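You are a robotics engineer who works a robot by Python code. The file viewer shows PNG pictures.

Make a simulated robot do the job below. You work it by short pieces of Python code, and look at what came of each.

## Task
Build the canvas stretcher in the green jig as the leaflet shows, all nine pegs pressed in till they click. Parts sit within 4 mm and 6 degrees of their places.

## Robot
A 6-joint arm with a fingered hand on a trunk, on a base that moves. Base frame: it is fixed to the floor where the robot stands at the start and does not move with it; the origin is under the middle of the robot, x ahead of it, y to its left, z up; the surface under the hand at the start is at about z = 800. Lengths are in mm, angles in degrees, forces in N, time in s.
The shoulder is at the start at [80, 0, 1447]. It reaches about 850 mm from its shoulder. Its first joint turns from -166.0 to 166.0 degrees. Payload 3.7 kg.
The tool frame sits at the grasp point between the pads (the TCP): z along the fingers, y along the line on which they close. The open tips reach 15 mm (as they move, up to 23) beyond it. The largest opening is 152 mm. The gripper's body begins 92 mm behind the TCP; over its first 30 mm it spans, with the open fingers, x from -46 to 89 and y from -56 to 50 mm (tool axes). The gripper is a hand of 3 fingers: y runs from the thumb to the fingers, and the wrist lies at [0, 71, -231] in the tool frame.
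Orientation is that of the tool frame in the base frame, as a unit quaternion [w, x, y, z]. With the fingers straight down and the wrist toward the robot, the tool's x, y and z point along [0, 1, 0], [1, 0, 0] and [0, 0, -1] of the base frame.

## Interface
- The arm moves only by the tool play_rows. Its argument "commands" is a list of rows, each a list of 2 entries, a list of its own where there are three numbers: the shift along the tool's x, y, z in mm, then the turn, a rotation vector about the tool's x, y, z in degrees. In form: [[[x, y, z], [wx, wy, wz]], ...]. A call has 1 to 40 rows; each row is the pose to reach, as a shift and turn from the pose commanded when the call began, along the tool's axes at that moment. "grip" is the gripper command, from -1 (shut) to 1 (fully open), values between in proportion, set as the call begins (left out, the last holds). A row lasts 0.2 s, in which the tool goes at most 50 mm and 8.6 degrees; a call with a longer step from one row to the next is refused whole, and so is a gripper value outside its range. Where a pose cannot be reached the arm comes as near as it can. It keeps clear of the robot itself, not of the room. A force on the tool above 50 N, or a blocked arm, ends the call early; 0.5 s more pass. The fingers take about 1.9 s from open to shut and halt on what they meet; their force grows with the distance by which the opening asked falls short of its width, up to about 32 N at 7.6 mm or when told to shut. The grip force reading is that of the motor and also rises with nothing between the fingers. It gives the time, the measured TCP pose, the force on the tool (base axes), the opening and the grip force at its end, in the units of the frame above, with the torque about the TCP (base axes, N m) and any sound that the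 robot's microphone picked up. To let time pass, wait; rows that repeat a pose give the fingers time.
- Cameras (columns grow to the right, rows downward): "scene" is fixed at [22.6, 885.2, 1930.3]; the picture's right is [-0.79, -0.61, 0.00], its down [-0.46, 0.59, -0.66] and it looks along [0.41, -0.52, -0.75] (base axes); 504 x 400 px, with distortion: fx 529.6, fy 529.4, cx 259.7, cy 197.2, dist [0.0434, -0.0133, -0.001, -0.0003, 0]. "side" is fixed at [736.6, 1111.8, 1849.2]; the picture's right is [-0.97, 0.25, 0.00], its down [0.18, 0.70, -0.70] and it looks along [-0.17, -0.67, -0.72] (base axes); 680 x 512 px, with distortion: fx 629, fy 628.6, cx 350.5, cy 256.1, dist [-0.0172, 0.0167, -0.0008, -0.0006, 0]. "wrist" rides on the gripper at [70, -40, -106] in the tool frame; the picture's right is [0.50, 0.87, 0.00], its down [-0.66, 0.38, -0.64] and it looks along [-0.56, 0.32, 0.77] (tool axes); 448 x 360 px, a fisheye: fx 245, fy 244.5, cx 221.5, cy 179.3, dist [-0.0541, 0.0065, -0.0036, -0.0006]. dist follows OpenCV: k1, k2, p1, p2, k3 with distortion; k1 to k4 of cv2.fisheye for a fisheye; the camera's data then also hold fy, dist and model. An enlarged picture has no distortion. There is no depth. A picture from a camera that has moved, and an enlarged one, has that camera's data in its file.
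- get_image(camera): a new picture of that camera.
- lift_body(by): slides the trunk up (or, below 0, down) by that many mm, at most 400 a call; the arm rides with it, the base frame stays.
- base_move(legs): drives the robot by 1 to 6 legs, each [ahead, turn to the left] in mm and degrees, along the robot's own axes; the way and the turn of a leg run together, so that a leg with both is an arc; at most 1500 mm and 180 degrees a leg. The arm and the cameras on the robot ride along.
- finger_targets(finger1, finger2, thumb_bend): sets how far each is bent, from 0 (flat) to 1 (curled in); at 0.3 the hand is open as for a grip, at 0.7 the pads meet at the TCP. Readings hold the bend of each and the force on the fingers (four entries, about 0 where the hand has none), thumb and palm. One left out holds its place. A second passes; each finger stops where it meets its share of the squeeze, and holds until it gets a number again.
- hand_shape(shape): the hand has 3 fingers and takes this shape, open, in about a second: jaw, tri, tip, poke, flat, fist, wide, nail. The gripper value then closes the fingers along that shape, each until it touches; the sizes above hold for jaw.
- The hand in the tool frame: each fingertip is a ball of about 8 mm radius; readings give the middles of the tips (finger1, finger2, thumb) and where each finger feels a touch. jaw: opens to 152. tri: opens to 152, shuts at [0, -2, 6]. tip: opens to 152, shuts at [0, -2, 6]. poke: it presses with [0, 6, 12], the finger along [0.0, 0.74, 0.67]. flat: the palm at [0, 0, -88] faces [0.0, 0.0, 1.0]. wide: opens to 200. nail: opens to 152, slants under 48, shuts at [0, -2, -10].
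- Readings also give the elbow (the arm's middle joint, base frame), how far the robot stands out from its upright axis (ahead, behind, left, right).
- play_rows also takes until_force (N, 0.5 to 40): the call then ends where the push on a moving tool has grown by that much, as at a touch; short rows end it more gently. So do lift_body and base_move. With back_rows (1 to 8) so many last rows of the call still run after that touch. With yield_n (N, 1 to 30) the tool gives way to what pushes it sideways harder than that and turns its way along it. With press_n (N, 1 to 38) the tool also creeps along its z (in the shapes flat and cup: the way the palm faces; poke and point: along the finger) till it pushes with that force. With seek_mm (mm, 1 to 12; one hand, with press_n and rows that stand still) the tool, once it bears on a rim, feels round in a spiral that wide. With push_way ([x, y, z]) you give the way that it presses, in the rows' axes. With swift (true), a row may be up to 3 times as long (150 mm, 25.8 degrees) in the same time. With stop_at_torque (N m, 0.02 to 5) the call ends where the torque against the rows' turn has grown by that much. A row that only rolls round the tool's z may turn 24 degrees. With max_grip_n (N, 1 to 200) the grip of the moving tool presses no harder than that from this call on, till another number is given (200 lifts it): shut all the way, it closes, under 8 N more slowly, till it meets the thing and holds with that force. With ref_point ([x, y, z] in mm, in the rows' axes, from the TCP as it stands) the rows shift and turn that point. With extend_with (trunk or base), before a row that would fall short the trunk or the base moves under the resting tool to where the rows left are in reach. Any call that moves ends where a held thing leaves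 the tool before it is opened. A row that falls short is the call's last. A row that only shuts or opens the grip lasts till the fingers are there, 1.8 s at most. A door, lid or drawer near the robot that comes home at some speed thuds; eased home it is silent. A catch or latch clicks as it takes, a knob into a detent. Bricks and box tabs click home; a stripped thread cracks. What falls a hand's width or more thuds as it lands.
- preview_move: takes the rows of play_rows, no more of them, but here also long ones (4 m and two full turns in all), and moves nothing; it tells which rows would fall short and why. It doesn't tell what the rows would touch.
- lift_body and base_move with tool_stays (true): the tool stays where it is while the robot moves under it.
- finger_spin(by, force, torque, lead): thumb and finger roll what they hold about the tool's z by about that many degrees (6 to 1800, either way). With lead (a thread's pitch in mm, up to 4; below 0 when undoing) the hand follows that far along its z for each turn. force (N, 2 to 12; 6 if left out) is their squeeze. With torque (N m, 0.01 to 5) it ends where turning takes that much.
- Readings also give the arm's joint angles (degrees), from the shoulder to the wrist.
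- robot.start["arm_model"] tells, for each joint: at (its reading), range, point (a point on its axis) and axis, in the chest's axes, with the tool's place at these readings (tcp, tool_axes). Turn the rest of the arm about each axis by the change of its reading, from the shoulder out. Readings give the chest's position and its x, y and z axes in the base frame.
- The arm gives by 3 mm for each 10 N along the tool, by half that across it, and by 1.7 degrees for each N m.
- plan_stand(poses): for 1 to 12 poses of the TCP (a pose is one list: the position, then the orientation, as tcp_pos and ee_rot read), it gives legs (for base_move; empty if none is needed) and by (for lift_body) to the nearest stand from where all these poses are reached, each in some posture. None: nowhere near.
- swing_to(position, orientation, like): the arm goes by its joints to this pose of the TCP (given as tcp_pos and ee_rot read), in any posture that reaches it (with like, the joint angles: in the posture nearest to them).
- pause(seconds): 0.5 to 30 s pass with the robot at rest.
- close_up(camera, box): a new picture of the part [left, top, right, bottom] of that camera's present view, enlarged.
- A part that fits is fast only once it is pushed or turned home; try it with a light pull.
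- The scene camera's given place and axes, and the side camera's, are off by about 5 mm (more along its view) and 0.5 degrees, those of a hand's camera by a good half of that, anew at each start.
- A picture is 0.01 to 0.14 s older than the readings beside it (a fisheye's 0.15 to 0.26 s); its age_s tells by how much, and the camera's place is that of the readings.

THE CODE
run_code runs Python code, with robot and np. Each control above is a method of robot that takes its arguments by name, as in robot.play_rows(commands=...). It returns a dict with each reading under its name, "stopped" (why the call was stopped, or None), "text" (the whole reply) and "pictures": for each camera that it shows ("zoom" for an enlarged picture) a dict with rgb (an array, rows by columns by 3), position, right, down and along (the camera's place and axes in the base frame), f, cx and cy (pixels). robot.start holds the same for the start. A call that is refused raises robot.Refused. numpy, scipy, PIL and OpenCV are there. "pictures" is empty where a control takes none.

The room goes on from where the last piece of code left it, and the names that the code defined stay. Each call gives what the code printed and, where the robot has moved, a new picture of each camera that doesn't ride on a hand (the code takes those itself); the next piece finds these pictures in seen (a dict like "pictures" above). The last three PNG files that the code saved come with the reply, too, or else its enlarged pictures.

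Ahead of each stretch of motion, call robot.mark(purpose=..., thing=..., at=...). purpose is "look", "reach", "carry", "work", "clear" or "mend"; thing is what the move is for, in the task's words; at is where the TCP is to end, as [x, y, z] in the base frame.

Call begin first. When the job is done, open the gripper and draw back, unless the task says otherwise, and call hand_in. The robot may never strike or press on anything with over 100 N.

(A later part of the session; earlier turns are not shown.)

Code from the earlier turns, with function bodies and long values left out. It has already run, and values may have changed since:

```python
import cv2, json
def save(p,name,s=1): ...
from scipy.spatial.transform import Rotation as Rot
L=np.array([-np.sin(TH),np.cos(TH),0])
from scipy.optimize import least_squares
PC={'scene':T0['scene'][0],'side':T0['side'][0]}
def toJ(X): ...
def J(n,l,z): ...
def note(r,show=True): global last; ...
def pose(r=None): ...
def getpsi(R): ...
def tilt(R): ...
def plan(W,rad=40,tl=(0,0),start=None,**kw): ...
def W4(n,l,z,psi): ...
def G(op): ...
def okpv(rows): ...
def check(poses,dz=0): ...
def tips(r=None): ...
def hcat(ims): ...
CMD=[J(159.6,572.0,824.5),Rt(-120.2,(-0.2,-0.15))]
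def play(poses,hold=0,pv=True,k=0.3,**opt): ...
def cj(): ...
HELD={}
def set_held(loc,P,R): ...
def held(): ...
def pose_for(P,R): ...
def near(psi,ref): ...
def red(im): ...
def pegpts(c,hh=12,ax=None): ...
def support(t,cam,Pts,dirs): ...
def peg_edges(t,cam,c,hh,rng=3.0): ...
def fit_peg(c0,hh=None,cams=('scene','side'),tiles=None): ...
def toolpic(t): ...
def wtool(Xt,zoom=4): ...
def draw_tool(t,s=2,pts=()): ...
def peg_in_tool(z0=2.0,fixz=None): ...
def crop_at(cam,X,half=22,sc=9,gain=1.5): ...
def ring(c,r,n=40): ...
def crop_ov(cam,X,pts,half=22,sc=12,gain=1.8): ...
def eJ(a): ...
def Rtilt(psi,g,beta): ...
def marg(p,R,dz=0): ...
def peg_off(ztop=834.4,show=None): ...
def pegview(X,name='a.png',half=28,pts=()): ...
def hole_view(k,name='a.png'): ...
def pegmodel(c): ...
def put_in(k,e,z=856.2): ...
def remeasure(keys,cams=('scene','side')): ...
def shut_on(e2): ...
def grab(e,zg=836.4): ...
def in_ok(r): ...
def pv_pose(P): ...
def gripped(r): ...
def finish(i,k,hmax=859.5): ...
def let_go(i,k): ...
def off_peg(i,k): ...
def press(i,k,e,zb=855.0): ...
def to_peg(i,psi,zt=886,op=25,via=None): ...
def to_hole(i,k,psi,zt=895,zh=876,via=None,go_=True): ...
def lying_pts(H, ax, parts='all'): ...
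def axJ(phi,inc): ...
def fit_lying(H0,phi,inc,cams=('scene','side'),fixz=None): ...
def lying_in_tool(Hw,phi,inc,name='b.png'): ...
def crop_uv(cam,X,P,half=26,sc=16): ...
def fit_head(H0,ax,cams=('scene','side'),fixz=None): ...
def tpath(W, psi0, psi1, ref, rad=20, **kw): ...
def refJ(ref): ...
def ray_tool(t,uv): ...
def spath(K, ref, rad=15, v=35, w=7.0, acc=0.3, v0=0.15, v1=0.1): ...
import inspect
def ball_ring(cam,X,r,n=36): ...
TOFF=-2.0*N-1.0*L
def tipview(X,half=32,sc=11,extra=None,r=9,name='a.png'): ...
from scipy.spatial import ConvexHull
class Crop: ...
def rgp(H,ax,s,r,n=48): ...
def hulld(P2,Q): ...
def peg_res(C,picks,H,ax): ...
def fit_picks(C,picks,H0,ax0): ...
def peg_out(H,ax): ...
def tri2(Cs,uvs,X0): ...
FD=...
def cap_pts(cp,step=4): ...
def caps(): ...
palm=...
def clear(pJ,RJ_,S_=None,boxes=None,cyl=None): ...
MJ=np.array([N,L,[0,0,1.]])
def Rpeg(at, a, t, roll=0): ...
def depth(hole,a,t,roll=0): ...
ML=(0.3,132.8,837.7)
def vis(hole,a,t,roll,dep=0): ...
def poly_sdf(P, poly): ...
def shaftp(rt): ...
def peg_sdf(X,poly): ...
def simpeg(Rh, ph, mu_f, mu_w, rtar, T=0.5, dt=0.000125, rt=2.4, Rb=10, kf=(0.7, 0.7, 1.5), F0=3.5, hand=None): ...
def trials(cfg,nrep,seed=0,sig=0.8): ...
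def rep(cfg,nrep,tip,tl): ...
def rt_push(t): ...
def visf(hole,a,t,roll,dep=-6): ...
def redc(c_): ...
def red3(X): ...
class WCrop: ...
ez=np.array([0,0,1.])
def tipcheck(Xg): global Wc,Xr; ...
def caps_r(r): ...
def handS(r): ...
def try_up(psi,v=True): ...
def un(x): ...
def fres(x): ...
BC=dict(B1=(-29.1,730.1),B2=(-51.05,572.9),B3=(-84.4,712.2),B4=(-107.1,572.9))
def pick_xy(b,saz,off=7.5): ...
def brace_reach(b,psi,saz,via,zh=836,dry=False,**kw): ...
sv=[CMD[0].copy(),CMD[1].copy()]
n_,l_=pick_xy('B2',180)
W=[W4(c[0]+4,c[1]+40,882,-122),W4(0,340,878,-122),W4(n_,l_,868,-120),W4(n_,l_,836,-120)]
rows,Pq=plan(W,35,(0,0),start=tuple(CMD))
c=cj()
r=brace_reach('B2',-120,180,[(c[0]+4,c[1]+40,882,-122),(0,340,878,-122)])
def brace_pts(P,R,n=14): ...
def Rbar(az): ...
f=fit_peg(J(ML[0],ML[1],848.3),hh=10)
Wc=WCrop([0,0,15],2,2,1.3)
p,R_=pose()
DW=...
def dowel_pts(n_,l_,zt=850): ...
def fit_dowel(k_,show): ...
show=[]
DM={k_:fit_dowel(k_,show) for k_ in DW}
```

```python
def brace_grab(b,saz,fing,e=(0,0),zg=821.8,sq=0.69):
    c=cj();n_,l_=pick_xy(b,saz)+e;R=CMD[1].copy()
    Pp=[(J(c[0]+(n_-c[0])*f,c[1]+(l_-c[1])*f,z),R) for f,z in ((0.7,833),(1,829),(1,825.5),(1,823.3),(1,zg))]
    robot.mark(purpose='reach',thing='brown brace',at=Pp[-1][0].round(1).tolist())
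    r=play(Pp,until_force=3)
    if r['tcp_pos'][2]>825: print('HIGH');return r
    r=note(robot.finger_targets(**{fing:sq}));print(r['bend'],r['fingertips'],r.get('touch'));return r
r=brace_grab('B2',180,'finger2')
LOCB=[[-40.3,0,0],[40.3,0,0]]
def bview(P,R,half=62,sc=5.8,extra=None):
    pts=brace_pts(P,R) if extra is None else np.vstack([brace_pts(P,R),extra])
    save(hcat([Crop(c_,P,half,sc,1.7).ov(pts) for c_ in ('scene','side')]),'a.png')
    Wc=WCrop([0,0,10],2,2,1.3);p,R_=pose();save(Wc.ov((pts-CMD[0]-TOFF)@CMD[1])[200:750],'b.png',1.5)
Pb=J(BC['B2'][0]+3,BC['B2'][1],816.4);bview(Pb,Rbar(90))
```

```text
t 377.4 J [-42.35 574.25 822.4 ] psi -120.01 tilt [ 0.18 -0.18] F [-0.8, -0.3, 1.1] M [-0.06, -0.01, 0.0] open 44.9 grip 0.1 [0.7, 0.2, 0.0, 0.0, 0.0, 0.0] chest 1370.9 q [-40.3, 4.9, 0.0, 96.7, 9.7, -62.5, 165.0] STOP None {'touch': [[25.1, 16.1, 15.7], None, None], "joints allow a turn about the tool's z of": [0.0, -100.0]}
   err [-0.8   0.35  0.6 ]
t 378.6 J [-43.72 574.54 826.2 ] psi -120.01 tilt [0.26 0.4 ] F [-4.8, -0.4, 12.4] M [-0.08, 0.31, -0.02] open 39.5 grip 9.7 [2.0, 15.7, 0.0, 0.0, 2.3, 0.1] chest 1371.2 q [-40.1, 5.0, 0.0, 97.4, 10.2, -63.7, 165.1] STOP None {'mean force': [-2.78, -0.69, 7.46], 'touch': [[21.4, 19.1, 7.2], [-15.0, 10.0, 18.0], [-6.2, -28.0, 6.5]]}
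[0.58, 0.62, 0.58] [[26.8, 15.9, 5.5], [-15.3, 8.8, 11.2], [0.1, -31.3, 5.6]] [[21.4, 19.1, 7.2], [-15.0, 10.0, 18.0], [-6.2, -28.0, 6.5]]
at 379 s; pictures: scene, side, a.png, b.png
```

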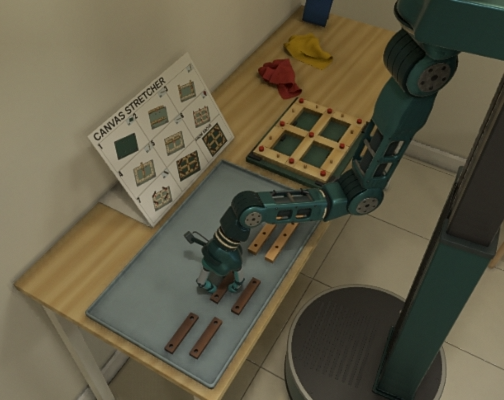

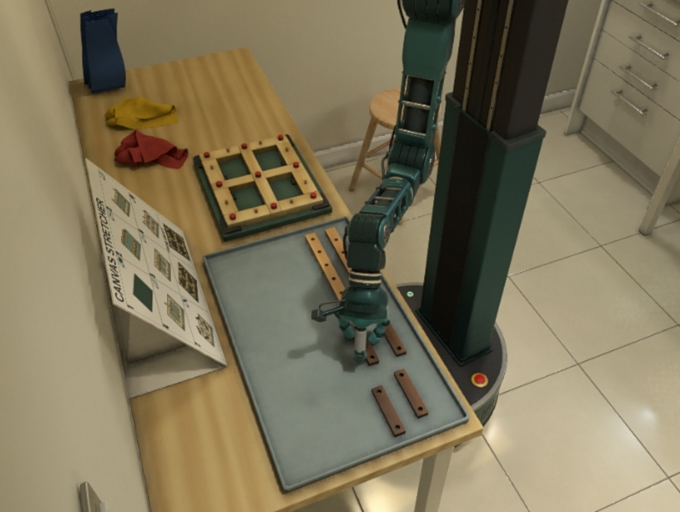

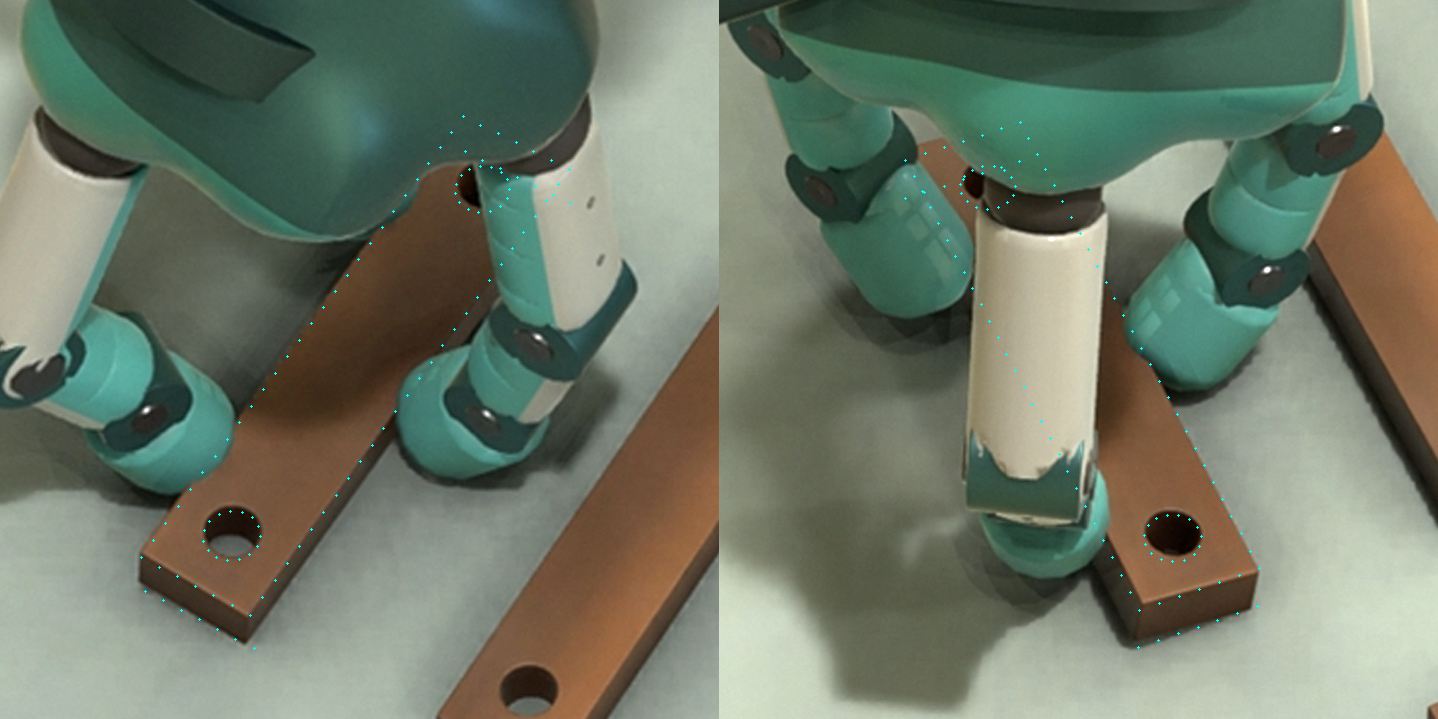

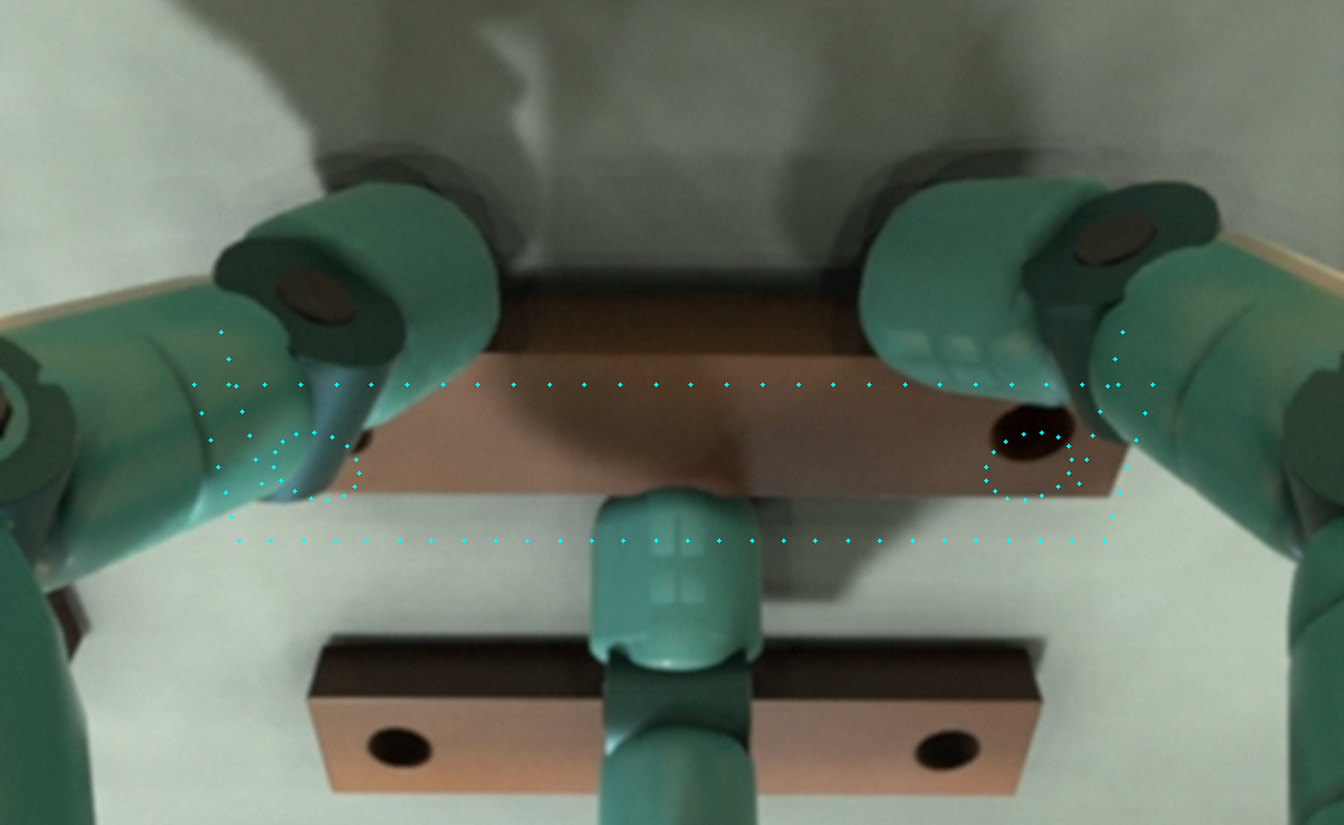

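```python
c=cj();print(c);R=CMD[1].copy()
Pp=[(J(c[0],c[1],z),R) for z in (824,827,832,840,848)]
robot.mark(purpose='carry',thing='brown brace',at=Pp[-1][0].round(1).tolist())
r=play(Pp,k=0);print(r['bend'],r['fingertips'],r.get('touch'))
Pb=J(BC['B2'][0]+3,BC['B2'][1],816.4+25.5);bview(Pb,Rbar(90))
```

```text
[ -41.79038325  574.00562215  821.98       -120.00258516]
t 380.1 J [-43.22 574.57 847.7 ] psi -120.01 tilt [ 0.18 -0.18] F [-1.1, -0.6, 0.1] M [-0.01, 0.01, -0.02] open 39.2 grip 5.8 [2.9, 5.8, 0.0, 0.1, 2.9, 0.1] chest 1371.3 q [-40.4, 5.4, 0.0, 101.9, 9.1, -68.1, 166.2] STOP None {'touch': [[23.1, 19.0, 14.1], [-10.3, 6.4, 13.8], [-4.2, -27.5, 8.8]], "joints allow a turn about the tool's z of": [0.0, -90.0]}
   err [-1.43  0.57 -0.3 ]
[0.58, 0.61, 0.58] [[26.8, 15.9, 5.5], [-15.6, 9.0, 14.4], [0.1, -31.3, 5.6]] [[23.1, 19.0, 14.1], [-10.3, 6.4, 13.8], [-4.2, -27.5, 8.8]]
at 380 s; pictures: scene, side, a.png, b.png
```

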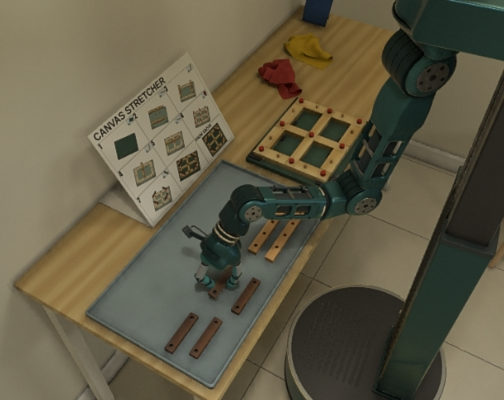

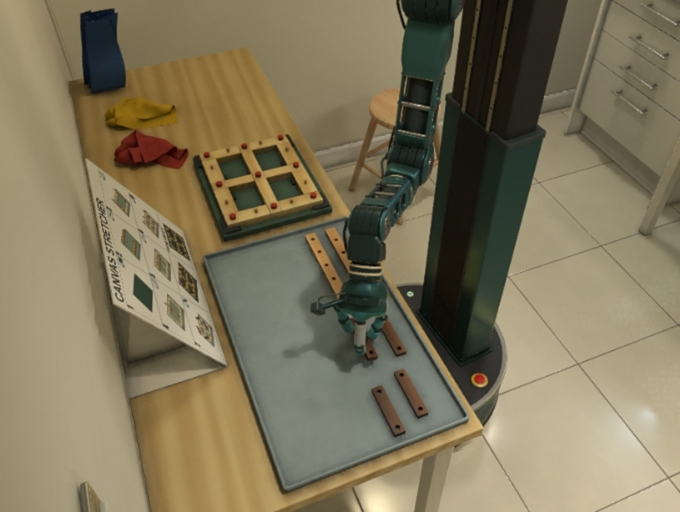

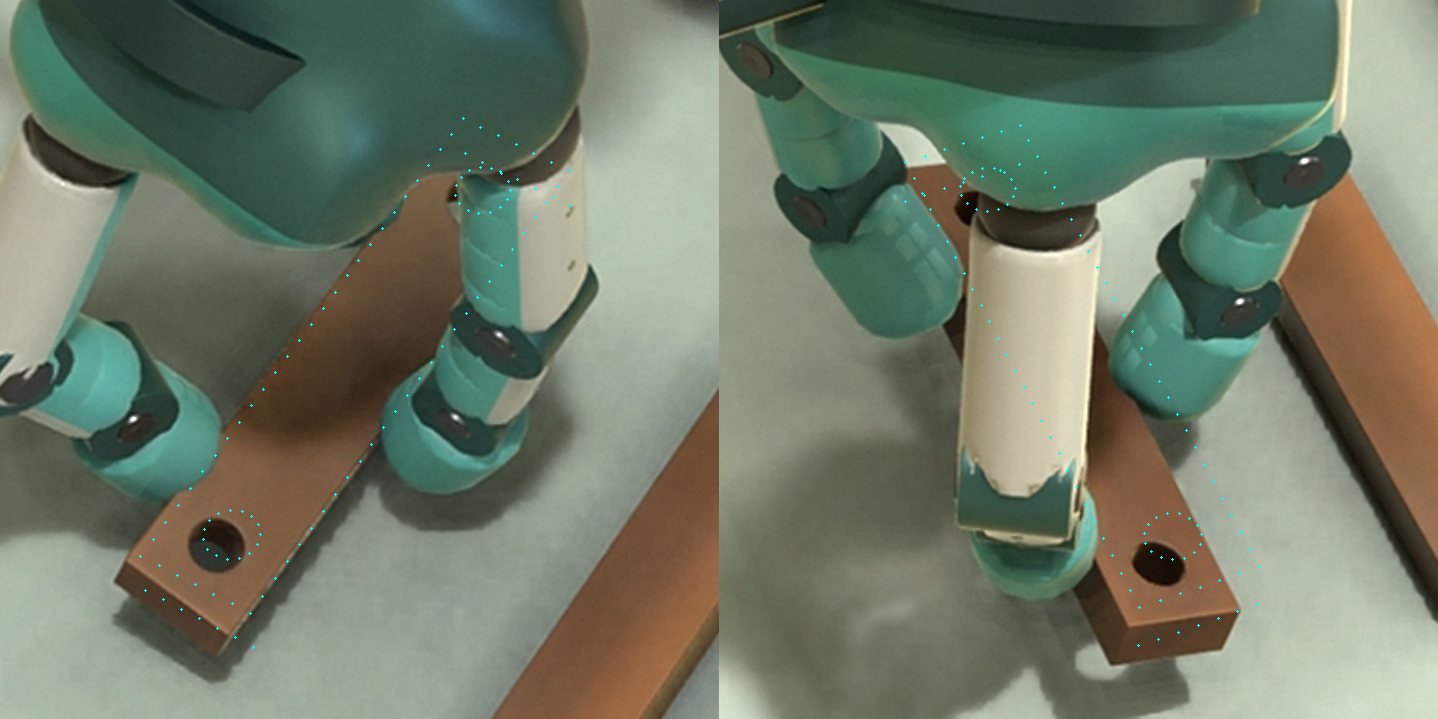

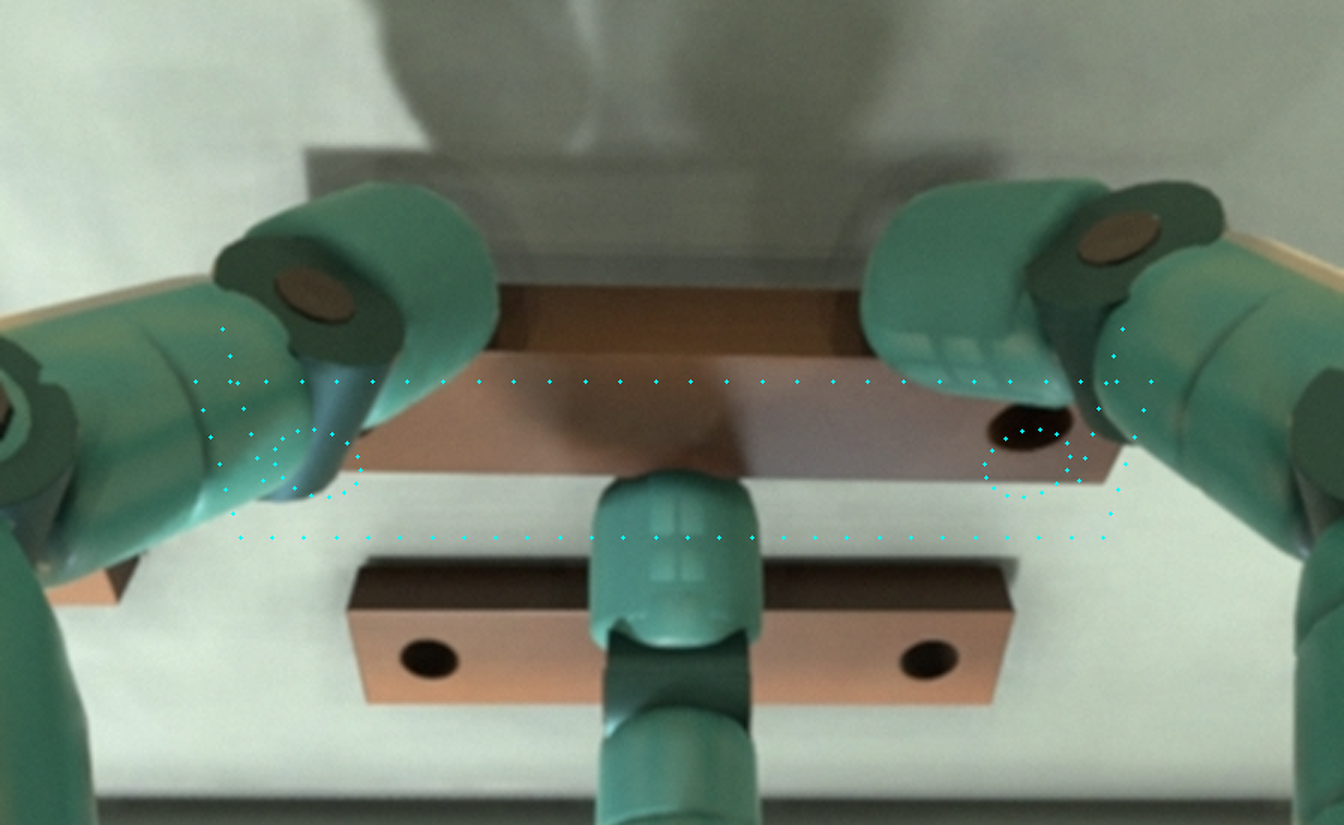

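```python
def brace_edges():
    E=[];hx_,hy_,hz_=51.5,11,5.5;c0=np.array([0,0,-5.5]);h=np.array([hx_,hy_,hz_]);I3=np.eye(3)
    for ax_ in range(3):
        o=[i for i in range(3) if i!=ax_]
        for s1 in (-1,1):
            for s2 in (-1,1):
                for t in np.linspace(-h[ax_]+1.5,h[ax_]-1.5,max(3,int(2*h[ax_]/2.2))):
                    E.append(np.r_[c0+I3[ax_]*t+I3[o[0]]*s1*h[o[0]]+I3[o[1]]*s2*h[o[1]],I3[ax_],I3[o[0]]*s1,I3[o[1]]*s2])
    for x in (-40.3,40.3):
        for t in np.linspace(0,2*np.pi,20,endpoint=False): E.append(np.r_[x+4.8*np.cos(t),4.8*np.sin(t),0,-np.sin(t),np.cos(t),0,0,0,1,0,0,1])
    return np.array(E)
BE=brace_edges()
def hand_now():
    S_=[]
    for (k_,d),tp in zip(FD.items(),np.array(last['fingertips'])):
        r_=tp@d;dz=tp[2]-6;cp=[c for c in caps_r(r_)][3*list(FD).index(k_):3*list(FD).index(k_)+3]
        S_.append(cap_pts([(a_+[0,0,dz*(i==0)+dz*0.7*(i==1)],b_+[0,0,dz*0.8*(i==0)+dz*0.2*(i==1)],r2) for i,(a_,b_,r2) in enumerate(cp)],3))
    return np.vstack(S_+[palm,[[70,-40,-112,18]]])
def isbrown(px):
    r_,g_,b_=px[...,0]+1.,px[...,1]+1.,px[...,2]+1.;return (g_/r_<0.8)&(g_/r_>0.36)&(b_<g_*1.1)
def brace_fit(P,R,ws=(4,2,1.0,0.7),wrist=True,show=True):
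    p,Rh=pose();pp0=0.5*(p+CMD[0])+TOFF if np.linalg.norm(p-CMD[0])<3.5 else p+TOFF;pp=pp0.copy();HS=hand_now();V=[Crop(c_,P,60,6,1.5) for c_ in ('scene','side')]
    if wrist: V.append(WCrop(Rh.T@(P-pp),2.4,2,1.3))
    IM=[cv2.GaussianBlur(v.im.astype(np.float32),(0,0),1.0) for v in V]
    def pxs(i,X,pp): return V[i].px(X) if i<2 else V[i].px((X-pp)@Rh)
    for w_ in ws:
        obs=[]
        for i,v in enumerate(V):
            Cc=PC[v.cam]['position'] if i<2 else pp+Rh@[70,-40,-106];X=P+BE[:,:3]@R.T;d=Cc-X;d/=np.linalg.norm(d,axis=1)[:,None]
            f1=((BE[:,6:9]@R.T)*d).sum(1);f2=((BE[:,9:12]@R.T)*d).sum(1);ok=((f1>0.2)&(abs(f2)>0.2))|((f2>0.2)&(abs(f1)>0.2))
            Hs=HS if i<2 else HS[:-len(palm)-1];vv=(pp+Hs[:,:3]@Rh.T)[None]-X[:,None];s_=np.maximum((vv*d[:,None]).sum(-1),0);ok&=(np.linalg.norm(vv-s_[...,None]*d[:,None],axis=2)-Hs[:,3]).min(1)>0.8
            id_=np.where(ok)[0]
            if len(id_)==0: obs.append(None);continue
            q=pxs(i,X[id_],pp);T_=pxs(i,X[id_]+BE[id_,3:6]@R.T*0.5,pp)-q;T_/=np.linalg.norm(T_,axis=1)[:,None];Nn=np.c_[T_[:,1],-T_[:,0]]
            g=np.arange(-w_-1,w_+1.001,0.1);XY_=(q[:,None]+Nn[:,None]*g[None,:,None]*v.sc).astype(np.float32);pr=cv2.remap(IM[i],XY_[...,0],XY_[...,1],cv2.INTER_LINEAR)
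            gr=np.linalg.norm(np.gradient(np.sqrt(pr+5),axis=1),axis=-1);br=isbrown(pr);teal=(pr[...,1]>pr[...,0]*1.25)&(pr[...,2]>pr[...,0]*1.15)&(pr[...,1]>60)
            valid=(np.roll(br,7,1)|np.roll(br,-7,1))&~(np.roll(teal,7,1)|np.roll(teal,-7,1))&(abs(g)<=w_);sc_=gr*valid*np.exp(-(g/(1.5*w_))**2);j=sc_.argmax(1);ar=np.arange(len(j))
            good=(sc_[ar,j]>0.08)&(gr[ar,j]>=gr[ar,np.clip(j-1,0,len(g)-1)])&(gr[ar,j]>=gr[ar,np.clip(j+1,0,len(g)-1)])
            obs.append((id_[good],(q+Nn*g[j][:,None]*v.sc)[good],Nn[good]))
        def f(x):
            Rn=Rot.from_rotvec(x[3:6]/30).as_matrix()@R;o=[((pxs(i,P+x[:3]+BE[ob[0],:3]@Rn.T,pp+x[6:9])-ob[1])*ob[2]).sum(1)/V[i].sc*(1 if i<2 else 0.7) for i,ob in enumerate(obs) if ob is not None and len(ob[0])]
            return np.r_[np.concatenate(o),(pp+x[6:9]-pp0)*0.1,x[:6]*0.01]
        s=least_squares(f,np.zeros(9),loss='cauchy',f_scale=0.2*w_+0.05);P=P+s.x[:3];R=Rot.from_rotvec(s.x[3:6]/30).as_matrix()@R;pp=pp+s.x[6:9]
    A_=MJ@R;print('brace',toJ(P).round(2),'az %.2f pitch %.2f roll %.2f'%(np.degrees(np.arctan2(A_[1,0],A_[0,0])),np.degrees(np.arcsin(A_[2,0])),np.degrees(np.arcsin(A_[2,1]))),'n',[0 if o is None else len(o[0]) for o in obs],'med',np.median(abs(s.fun)).round(2),'hand',toJ(pp).round(1))
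    if show:
        ims=[]
        for i,v in enumerate(V):
            im=v.im.copy()
            for q in pxs(i,brace_pts(P,R),pp): cv2.circle(im,(int(round(q[0])),int(round(q[1]))),1,(0,255,255),-1)
            if obs[i] is not None:
                for q in obs[i][1]: cv2.circle(im,(int(round(q[0])),int(round(q[1]))),1,(255,0,255),-1)
            ims.append(im)
        save(hcat(ims[:2]),'a.png')
        if wrist: save(ims[2][220:700],'b.png',1.4)
    return P,R
Rg=Rot.from_rotvec(np.radians(-14)*L).as_matrix()@Rbar(90)
Pb,Rb=brace_fit(J(BC['B2'][0]+4.5,BC['B2'][1],838),Rg)
Pb,Rb=brace_fit(Pb,Rb,ws=(1.5,0.8,0.7))
set_held(LOCB,Pb,Rb);print(HELD['P'])
```

```text
brace [-44.8  573.78 837.83] az 90.23 pitch -1.83 roll -14.65 n [24, 49, 43] med 0.09 hand [-40.7 575.7 852.4]
brace [-44.56 574.04 838.85] az 90.72 pitch -2.47 roll -14.24 n [19, 49, 49] med 0.05 hand [-40.4 575.9 853.5]
[-2.42172138  1.36291455  9.14693081]
at 380 s; pictures: a.png, b.png
```

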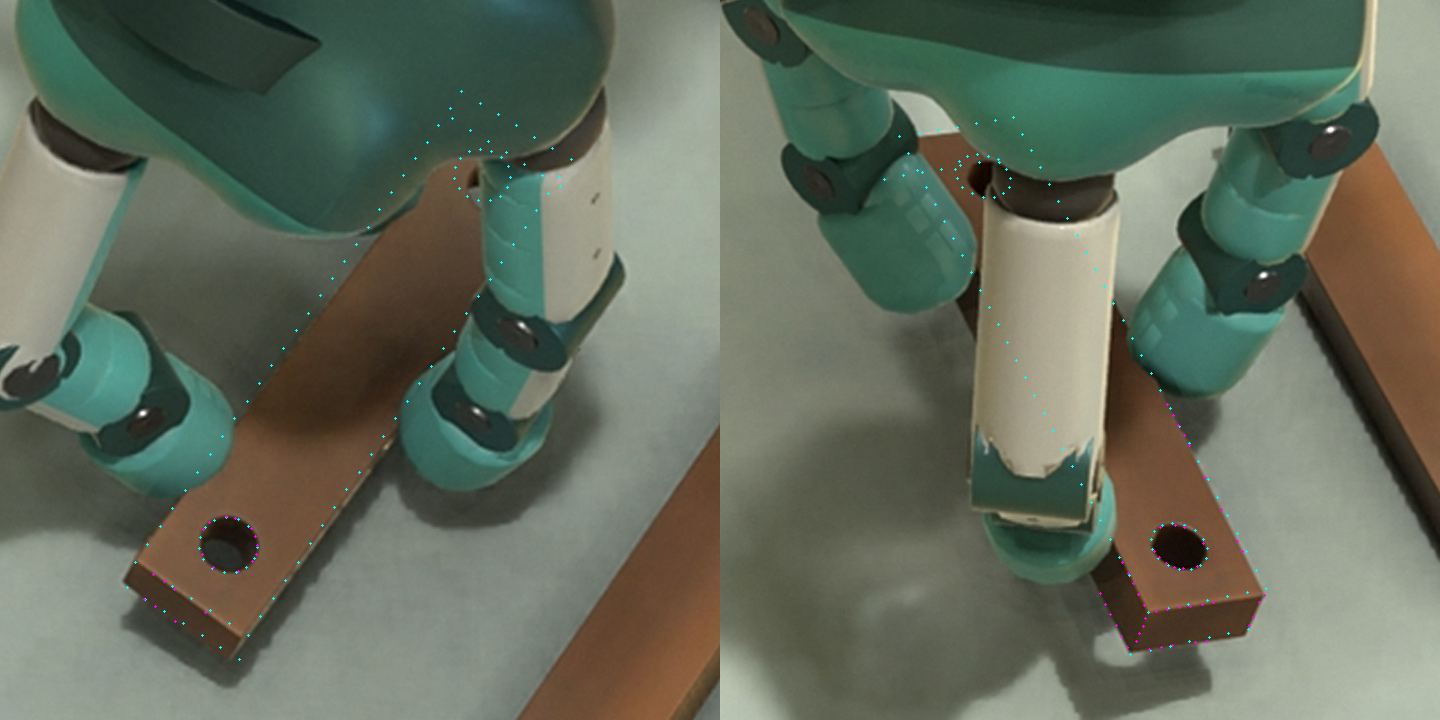

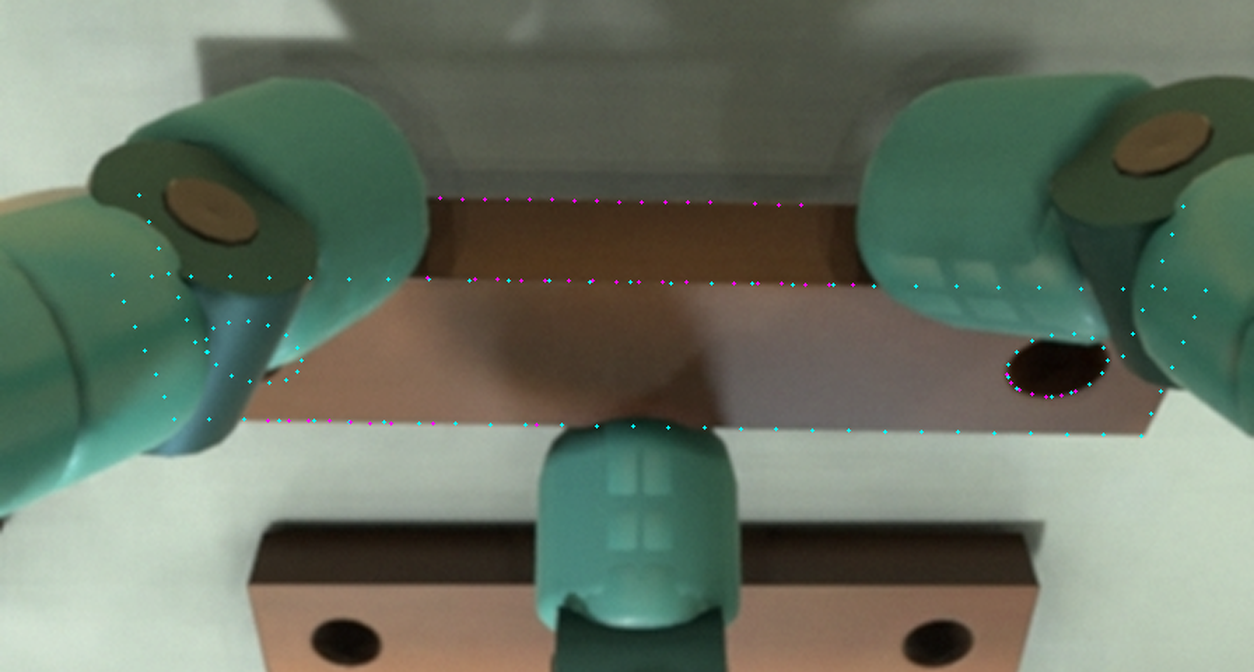

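```python
src=inspect.getsource(brace_fit)
src=src.replace("ok=((f1>0.2)&(abs(f2)>0.2))|((f2>0.2)&(abs(f1)>0.2))","ok=((f1>0.2)&((f2>0.15)|(f2<0.02)))|((f2>0.2)&((f1>0.15)|(f1<0.02)))").replace("sc_[ar,j]>0.08","gr[ar,j]*valid[ar,j]>0.035").replace(".min(1)>0.8",".min(1)>mar").replace("show=True):","show=True,mar=-1.0):").replace("-pp0)*0.1","-pp0)*0.3")
exec(src);BF_SRC=src
def isbrown(px):
    r_,g_,b_=px[...,0]+1.,px[...,1]+1.,px[...,2]+1.;return (g_/r_<0.76)&(g_/r_>0.36)&(b_<g_*1.15)|((g_/r_<0.92)&(g_/r_>0.7)&(b_>g_*0.8)&(b_<g_*1.15)&(r_<175))
palm=np.array([[r_*np.cos(t),r_*np.sin(t)+y0,z,21] for z,r_,y0 in ((-109,29,0),(-125,26,5)) for t in np.linspace(0,2*np.pi,16,endpoint=False)]+[[0,30+41*f,-160-71*f,36] for f in (0,0.5,1)])
Pb,Rb=brace_fit(J(BC['B2'][0]+4.5,BC['B2'][1],836.5),Rg,ws=(3,2,1.2,0.8,0.7))
set_held(LOCB,Pb,Rb);print(HELD['P'])
```

```text
brace [-45.71 573.96 837.09] az 89.08 pitch -0.69 roll -17.49 n [32, 68, 51] med 0.08 hand [-46.5 574.  844.7]
[-3.37371528  2.01596279 10.9017267 ]
at 380 s; pictures: a.png, b.png
```

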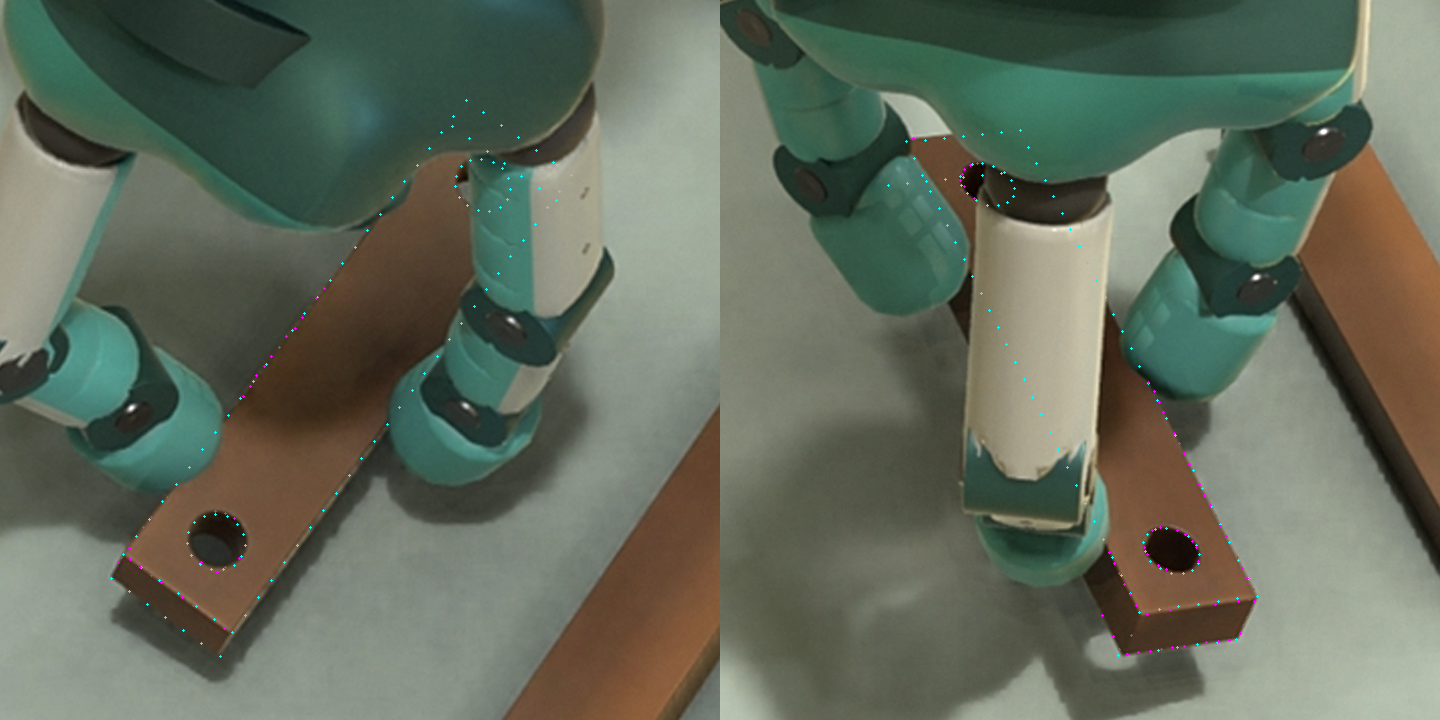

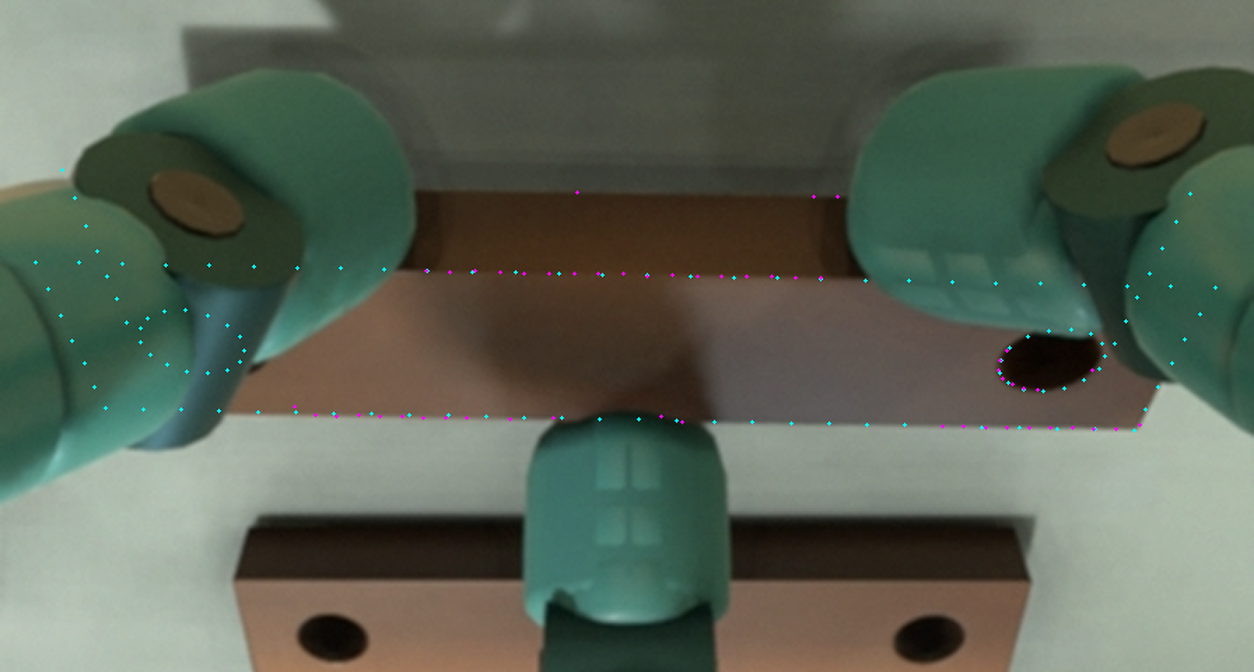

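```python
Rb2=Rot.from_rotvec(np.radians(1.2)*Rb[:,0]).as_matrix()@Rb;print(np.degrees(np.arcsin(Rb2[2,1])))
set_held(LOCB,Pb,Rb2)
def site(k_,az_near,z=848.7):
    a_,b_=np.array(DM[k_+'a']),np.array(DM[k_+'b']);az=np.degrees(np.arctan2(*(b_-a_)[::-1]));az+=180*np.round((az_near-az)/180)
    return J(*((a_+b_)/2),z),Rbar(az)
c0=last['chest position'][2]
for k_,az in (('FR',45),('NL',45)):
    o=[]
    for h in (1250,1280,1330,1371,1400,1430,1478):
        o.append(min(check([pose_for(*site(k_,az,z)) for z in (848.7,872)],h-c0)))
    p_,R_=pose_for(*site(k_,az));print(k_,toJ(p_).round(1),round(getpsi(R_)),tilt(R_).round(1),o,clear(toJ(p_),MJ@R_,hand_now()))
    for dz in (0,3,6): print('   ',dz,clear(toJ(p_+TOFF)+[0,0,dz],MJ@R_,hand_now()))
```

```text
-16.28831255446108
FR [  78.5 -107.5  858.1] -165 [12.1 10.9] [4.5, 0.2, -99, -99, -99, -99, -99] (np.float64(0.03818887068764454), np.int64(3), np.int64(0))
    0 (np.float64(0.03818887068764454), np.int64(3), np.int64(0))
    3 (np.float64(3.0381888706876445), np.int64(3), np.int64(0))
    6 (np.float64(6.0381888706876445), np.int64(3), np.int64(0))
NL [-68.2  99.4 858.1] -164 [11.9 11. ] [-11.9, -7.3, 0.8, 7.7, 12.7, 17.9, 26.4] (np.float64(1.5199343834996277), np.int64(1), np.int64(0))
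    0 (np.float64(0.6904921974226603), np.int64(1), np.int64(0))
    3 (np.float64(3.5499116230297396), np.int64(1), np.int64(0))
    6 (np.float64(5.899501804946162), np.int64(19), np.int64(34))
at 380 s; pictures: none, as the robot has not moved
```

```python
def to_site(k_,az,via,zh=865.5,dry=False,dpsi=0):
    Pn,Rn=site(k_,az,zh);p_,R_=pose_for(Pn,Rn);ps=near(getpsi(R_),cj()[3]+dpsi)
    W=[W4(*v_) for v_ in via]+[np.r_[p_+[0,0,16],ps],np.r_[p_,ps]]
    rows,Pp=plan(W,35,tilt(R_),start=tuple(CMD));m=check(Pp);low=[];HS=hand_now()
    for q,Rq in Pp:
        Pq,Rq2=q+Rq@HELD['P'],Rq@HELD['R'];S_=np.array([[x,y,-11,0.01] for x in np.linspace(-51.5,51.5,30) for y in (-11,0,11)])
        low.append((round(clear(toJ(Pq),MJ@Rq2,S_)[0],1),round(clear(toJ(q+TOFF),MJ@Rq,HS)[0],1)))
    print(len(Pp),'margins',m,'\nclear',np.array(low).T.tolist())
    if dry: print(okpv(rows));return
    assert np.min(low)>2.5
    robot.mark(purpose='carry',thing='brown brace',at=Pp[-1][0].round(1).tolist())
    r=play(Pp);print(r['fingertips']);return r
def report(k_,az):
    P,R=held();o=[]
    for x in (-40.3,40.3):
        h=toJ(P+R@[x,0,-11]);d=min((np.array(DM[k_+s_]) for s_ in 'ab'),key=lambda q:np.linalg.norm(q-h[:2]));o.append(np.r_[h[:2]-d,h[2]].round(2).tolist())
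    print('holes (underside) minus dowels',o)
def remeas(k_,az,ws=(3,2,1.2,0.8,0.7),**kw):
    P,R=brace_fit(*held(),ws=ws,**kw);set_held(LOCB,P,R);report(k_,az);return P,R
c=cj()
to_site('NL',45,[(c[0]+4,c[1]-25,885,-121),(-15,330,892,-135)],dry=True)
```

```text
15 margins [6.8, 7.7, 9.8, 13.4, 17.6, 22.0, 24.5, 20.9, 17.7, 14.5, 11.6, 9.2, 7.8, 8.0, 8.9] 
clear [[27.4, 43.7, 43.3, 42.1, 43.2, 44.4, 45.6, 46.5, 46.9, 48.6, 31.2, 20.0, 20.5, 13.2, 4.5], [28.0, 45.0, 56.6, 50.2, 46.6, 48.3, 50.0, 51.1, 51.5, 51.8, 30.2, 24.9, 22.9, 19.6, 13.3]]
True
at 380 s; pictures: scene, side
```

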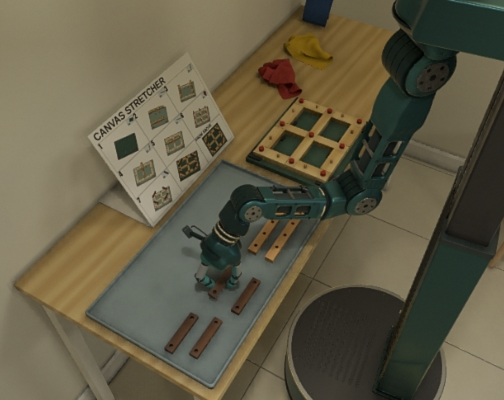

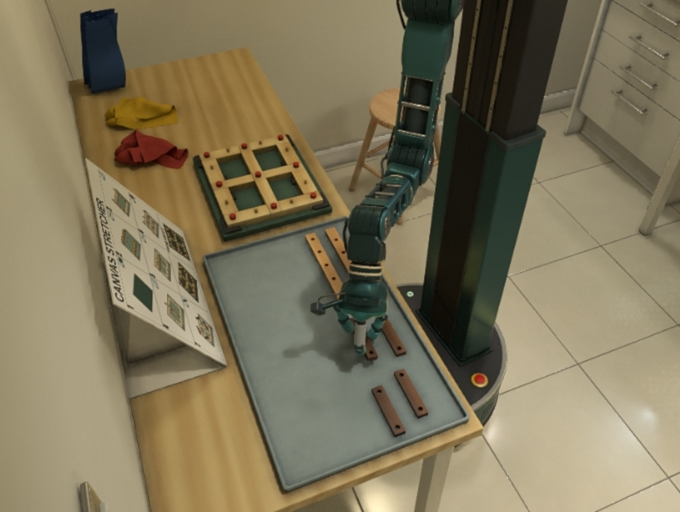

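```python
def set_held(loc,P,R): HELD.update(loc=np.array(loc,float),P=CMD[1].T@(P-CMD[0]-TOFF),R=CMD[1].T@R)
def held(): return CMD[0]+TOFF+CMD[1]@HELD['P'],CMD[1]@HELD['R']
def pose_for(P,R):
    Rtool=R@HELD['R'].T;return P-Rtool@HELD['P']-TOFF,Rtool
set_held(LOCB,Pb,Rb2)
r=to_site('NL',45,[(c[0]+4,c[1]-25,885,-121),(-15,330,892,-135)])
P_,R_=remeas('NL',45)
```

```text
15 margins [6.8, 7.7, 9.8, 13.4, 17.5, 21.9, 24.6, 20.9, 17.7, 14.5, 11.6, 9.2, 7.7, 8.0, 8.8] 
clear [[27.4, 43.6, 43.6, 42.1, 43.1, 44.2, 45.4, 46.3, 46.8, 49.4, 30.9, 20.1, 20.5, 13.2, 4.5], [27.9, 44.9, 56.6, 50.3, 46.5, 48.2, 49.9, 51.1, 51.6, 52.1, 31.2, 25.0, 23.4, 19.3, 13.0]]
t 383.5 J [-67.84 102.81 875.9 ] psi -163.70 tilt [11.66 11.05] F [-0.5, 0.5, 0.2] M [0.0, 0.0, 0.03] open 38.0 grip 0.1 [0.1, 0.0, 0.0, 0.1, 0.1, 0.0] chest 1371.3 q [54.7, 5.3, 0.0, 107.9, 36.7, -106.2, 133.1] STOP None {"joints allow a turn about the tool's z of": [40.0, -20.0]}
   err [0.41 1.81 0.48]
[[26.5, 15.6, 5.6], [-8.0, 5.2, 11.1], [0.1, -31.3, 5.6]]
brace [-73.16 104.4  865.39] az 44.50 pitch -0.54 roll -5.58 n [104, 69, 31] med 0.08 hand [-63.6  99.7 882.1]
holes (underside) minus dowels [[0.18, -0.19, 854.82], [0.86, -1.09, 854.05]]
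at 383 s; pictures: scene, side, a.png, b.png
```

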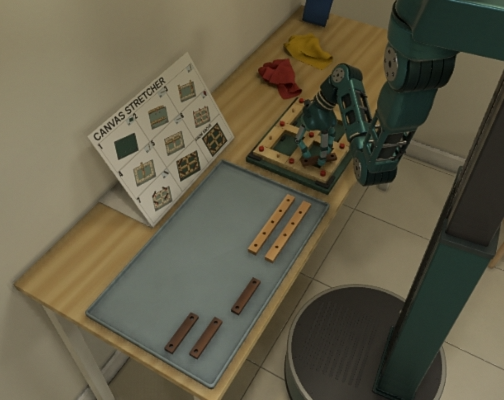

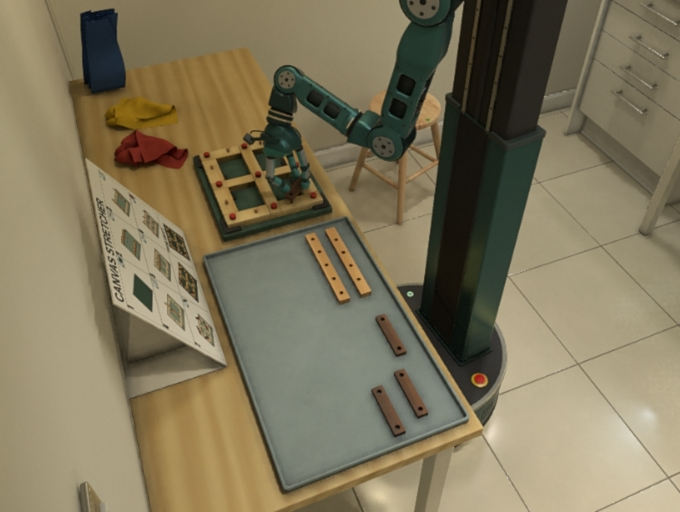

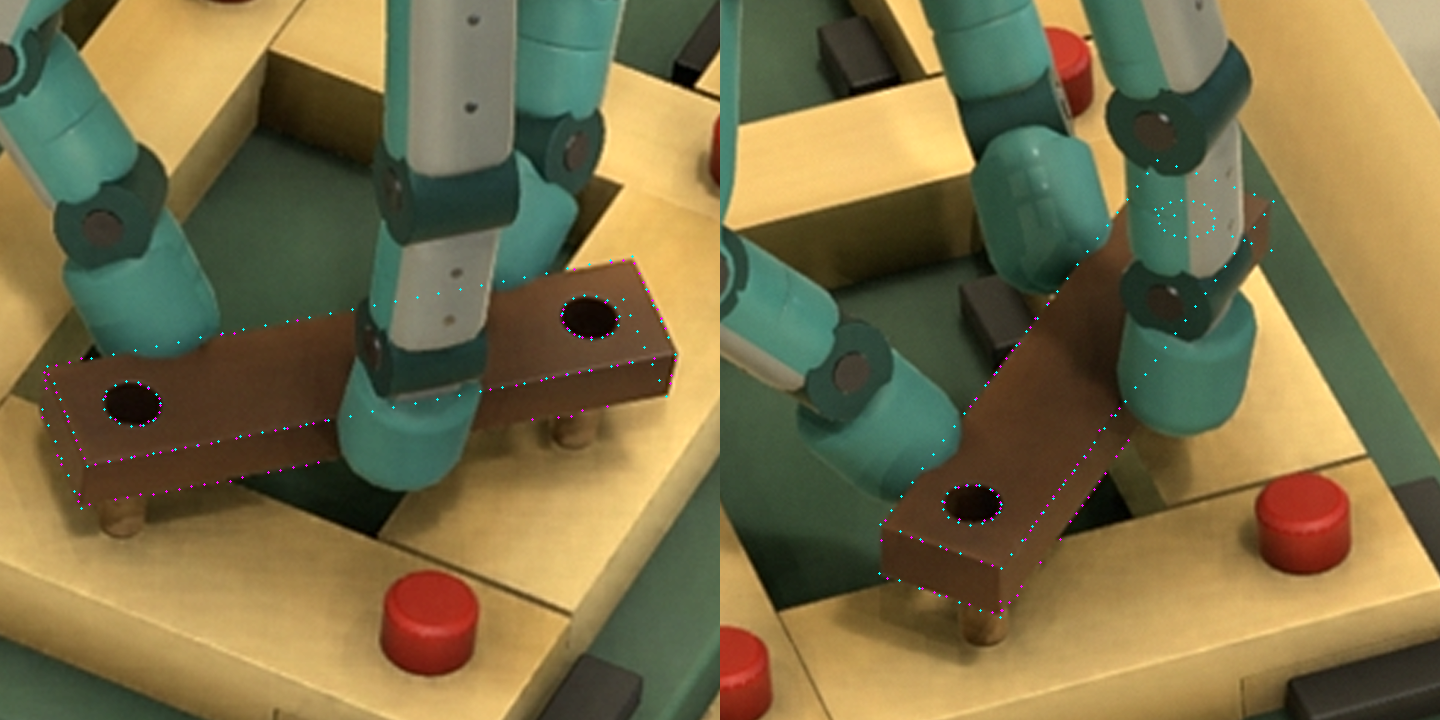

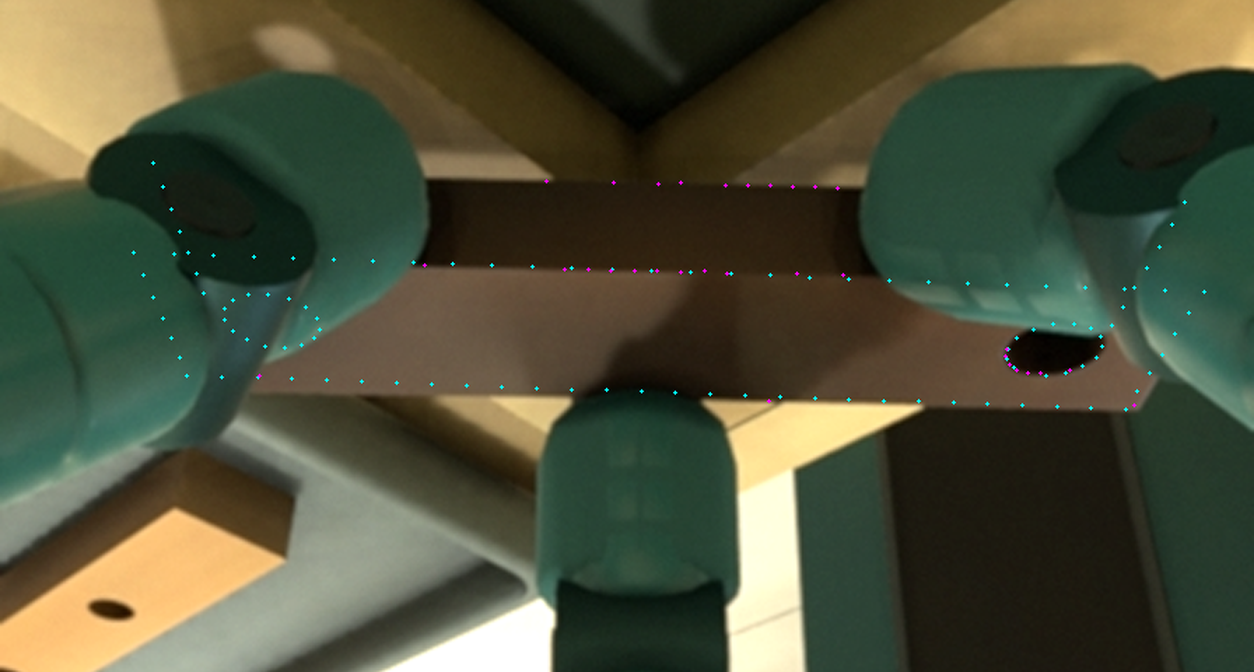

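```python
g=robot.get_image(camera='wrist');print(g['text']);print(last['text'])
tipview(J(-73,104,866),half=45,sc=8,r=9)
```

```text
taken
time: 383.5
tcp_pos: [559.6, -91.9, 875.9]
ee_rot: [-0.014, 0.831, -0.538, -0.139]
contact_force: [-0.5, 0.5, 0.2]
moment: [0.0, 0.0, 0.03]
opening: 38.0
finger_force: 0.1
shape: fingers
bend: [0.58, 0.67, 0.58]
finger forces: [0.1, 0.0, 0.0, 0.1, 0.1, 0.0]
fingertips: [[26.5, 15.6, 5.6], [-8.0, 5.2, 11.1], [0.1, -31.3, 5.6]]
joint angles: [54.7, 5.3, 0.0, 107.9, 36.7, -106.2, 133.1]
elbow: [354.3, 5.0, 1034.4]
joints allow a turn about the tool's z of: [40.0, -20.0]
trunk travel left (down, up): [-732.0, 108.0]
robot x, y, heading: [223.7, 26.9, 14.0]
stands out: [388.0, 268.0, 304.0, 321.0]
chest position: [224.6, 27.7, 1371.3]
chest axes: [[0.97, 0.2432, 0.0], [-0.2432, 0.97, -0.0001], [0.0, 0.0001, 1.0]]
at 383 s; pictures: a.png
```

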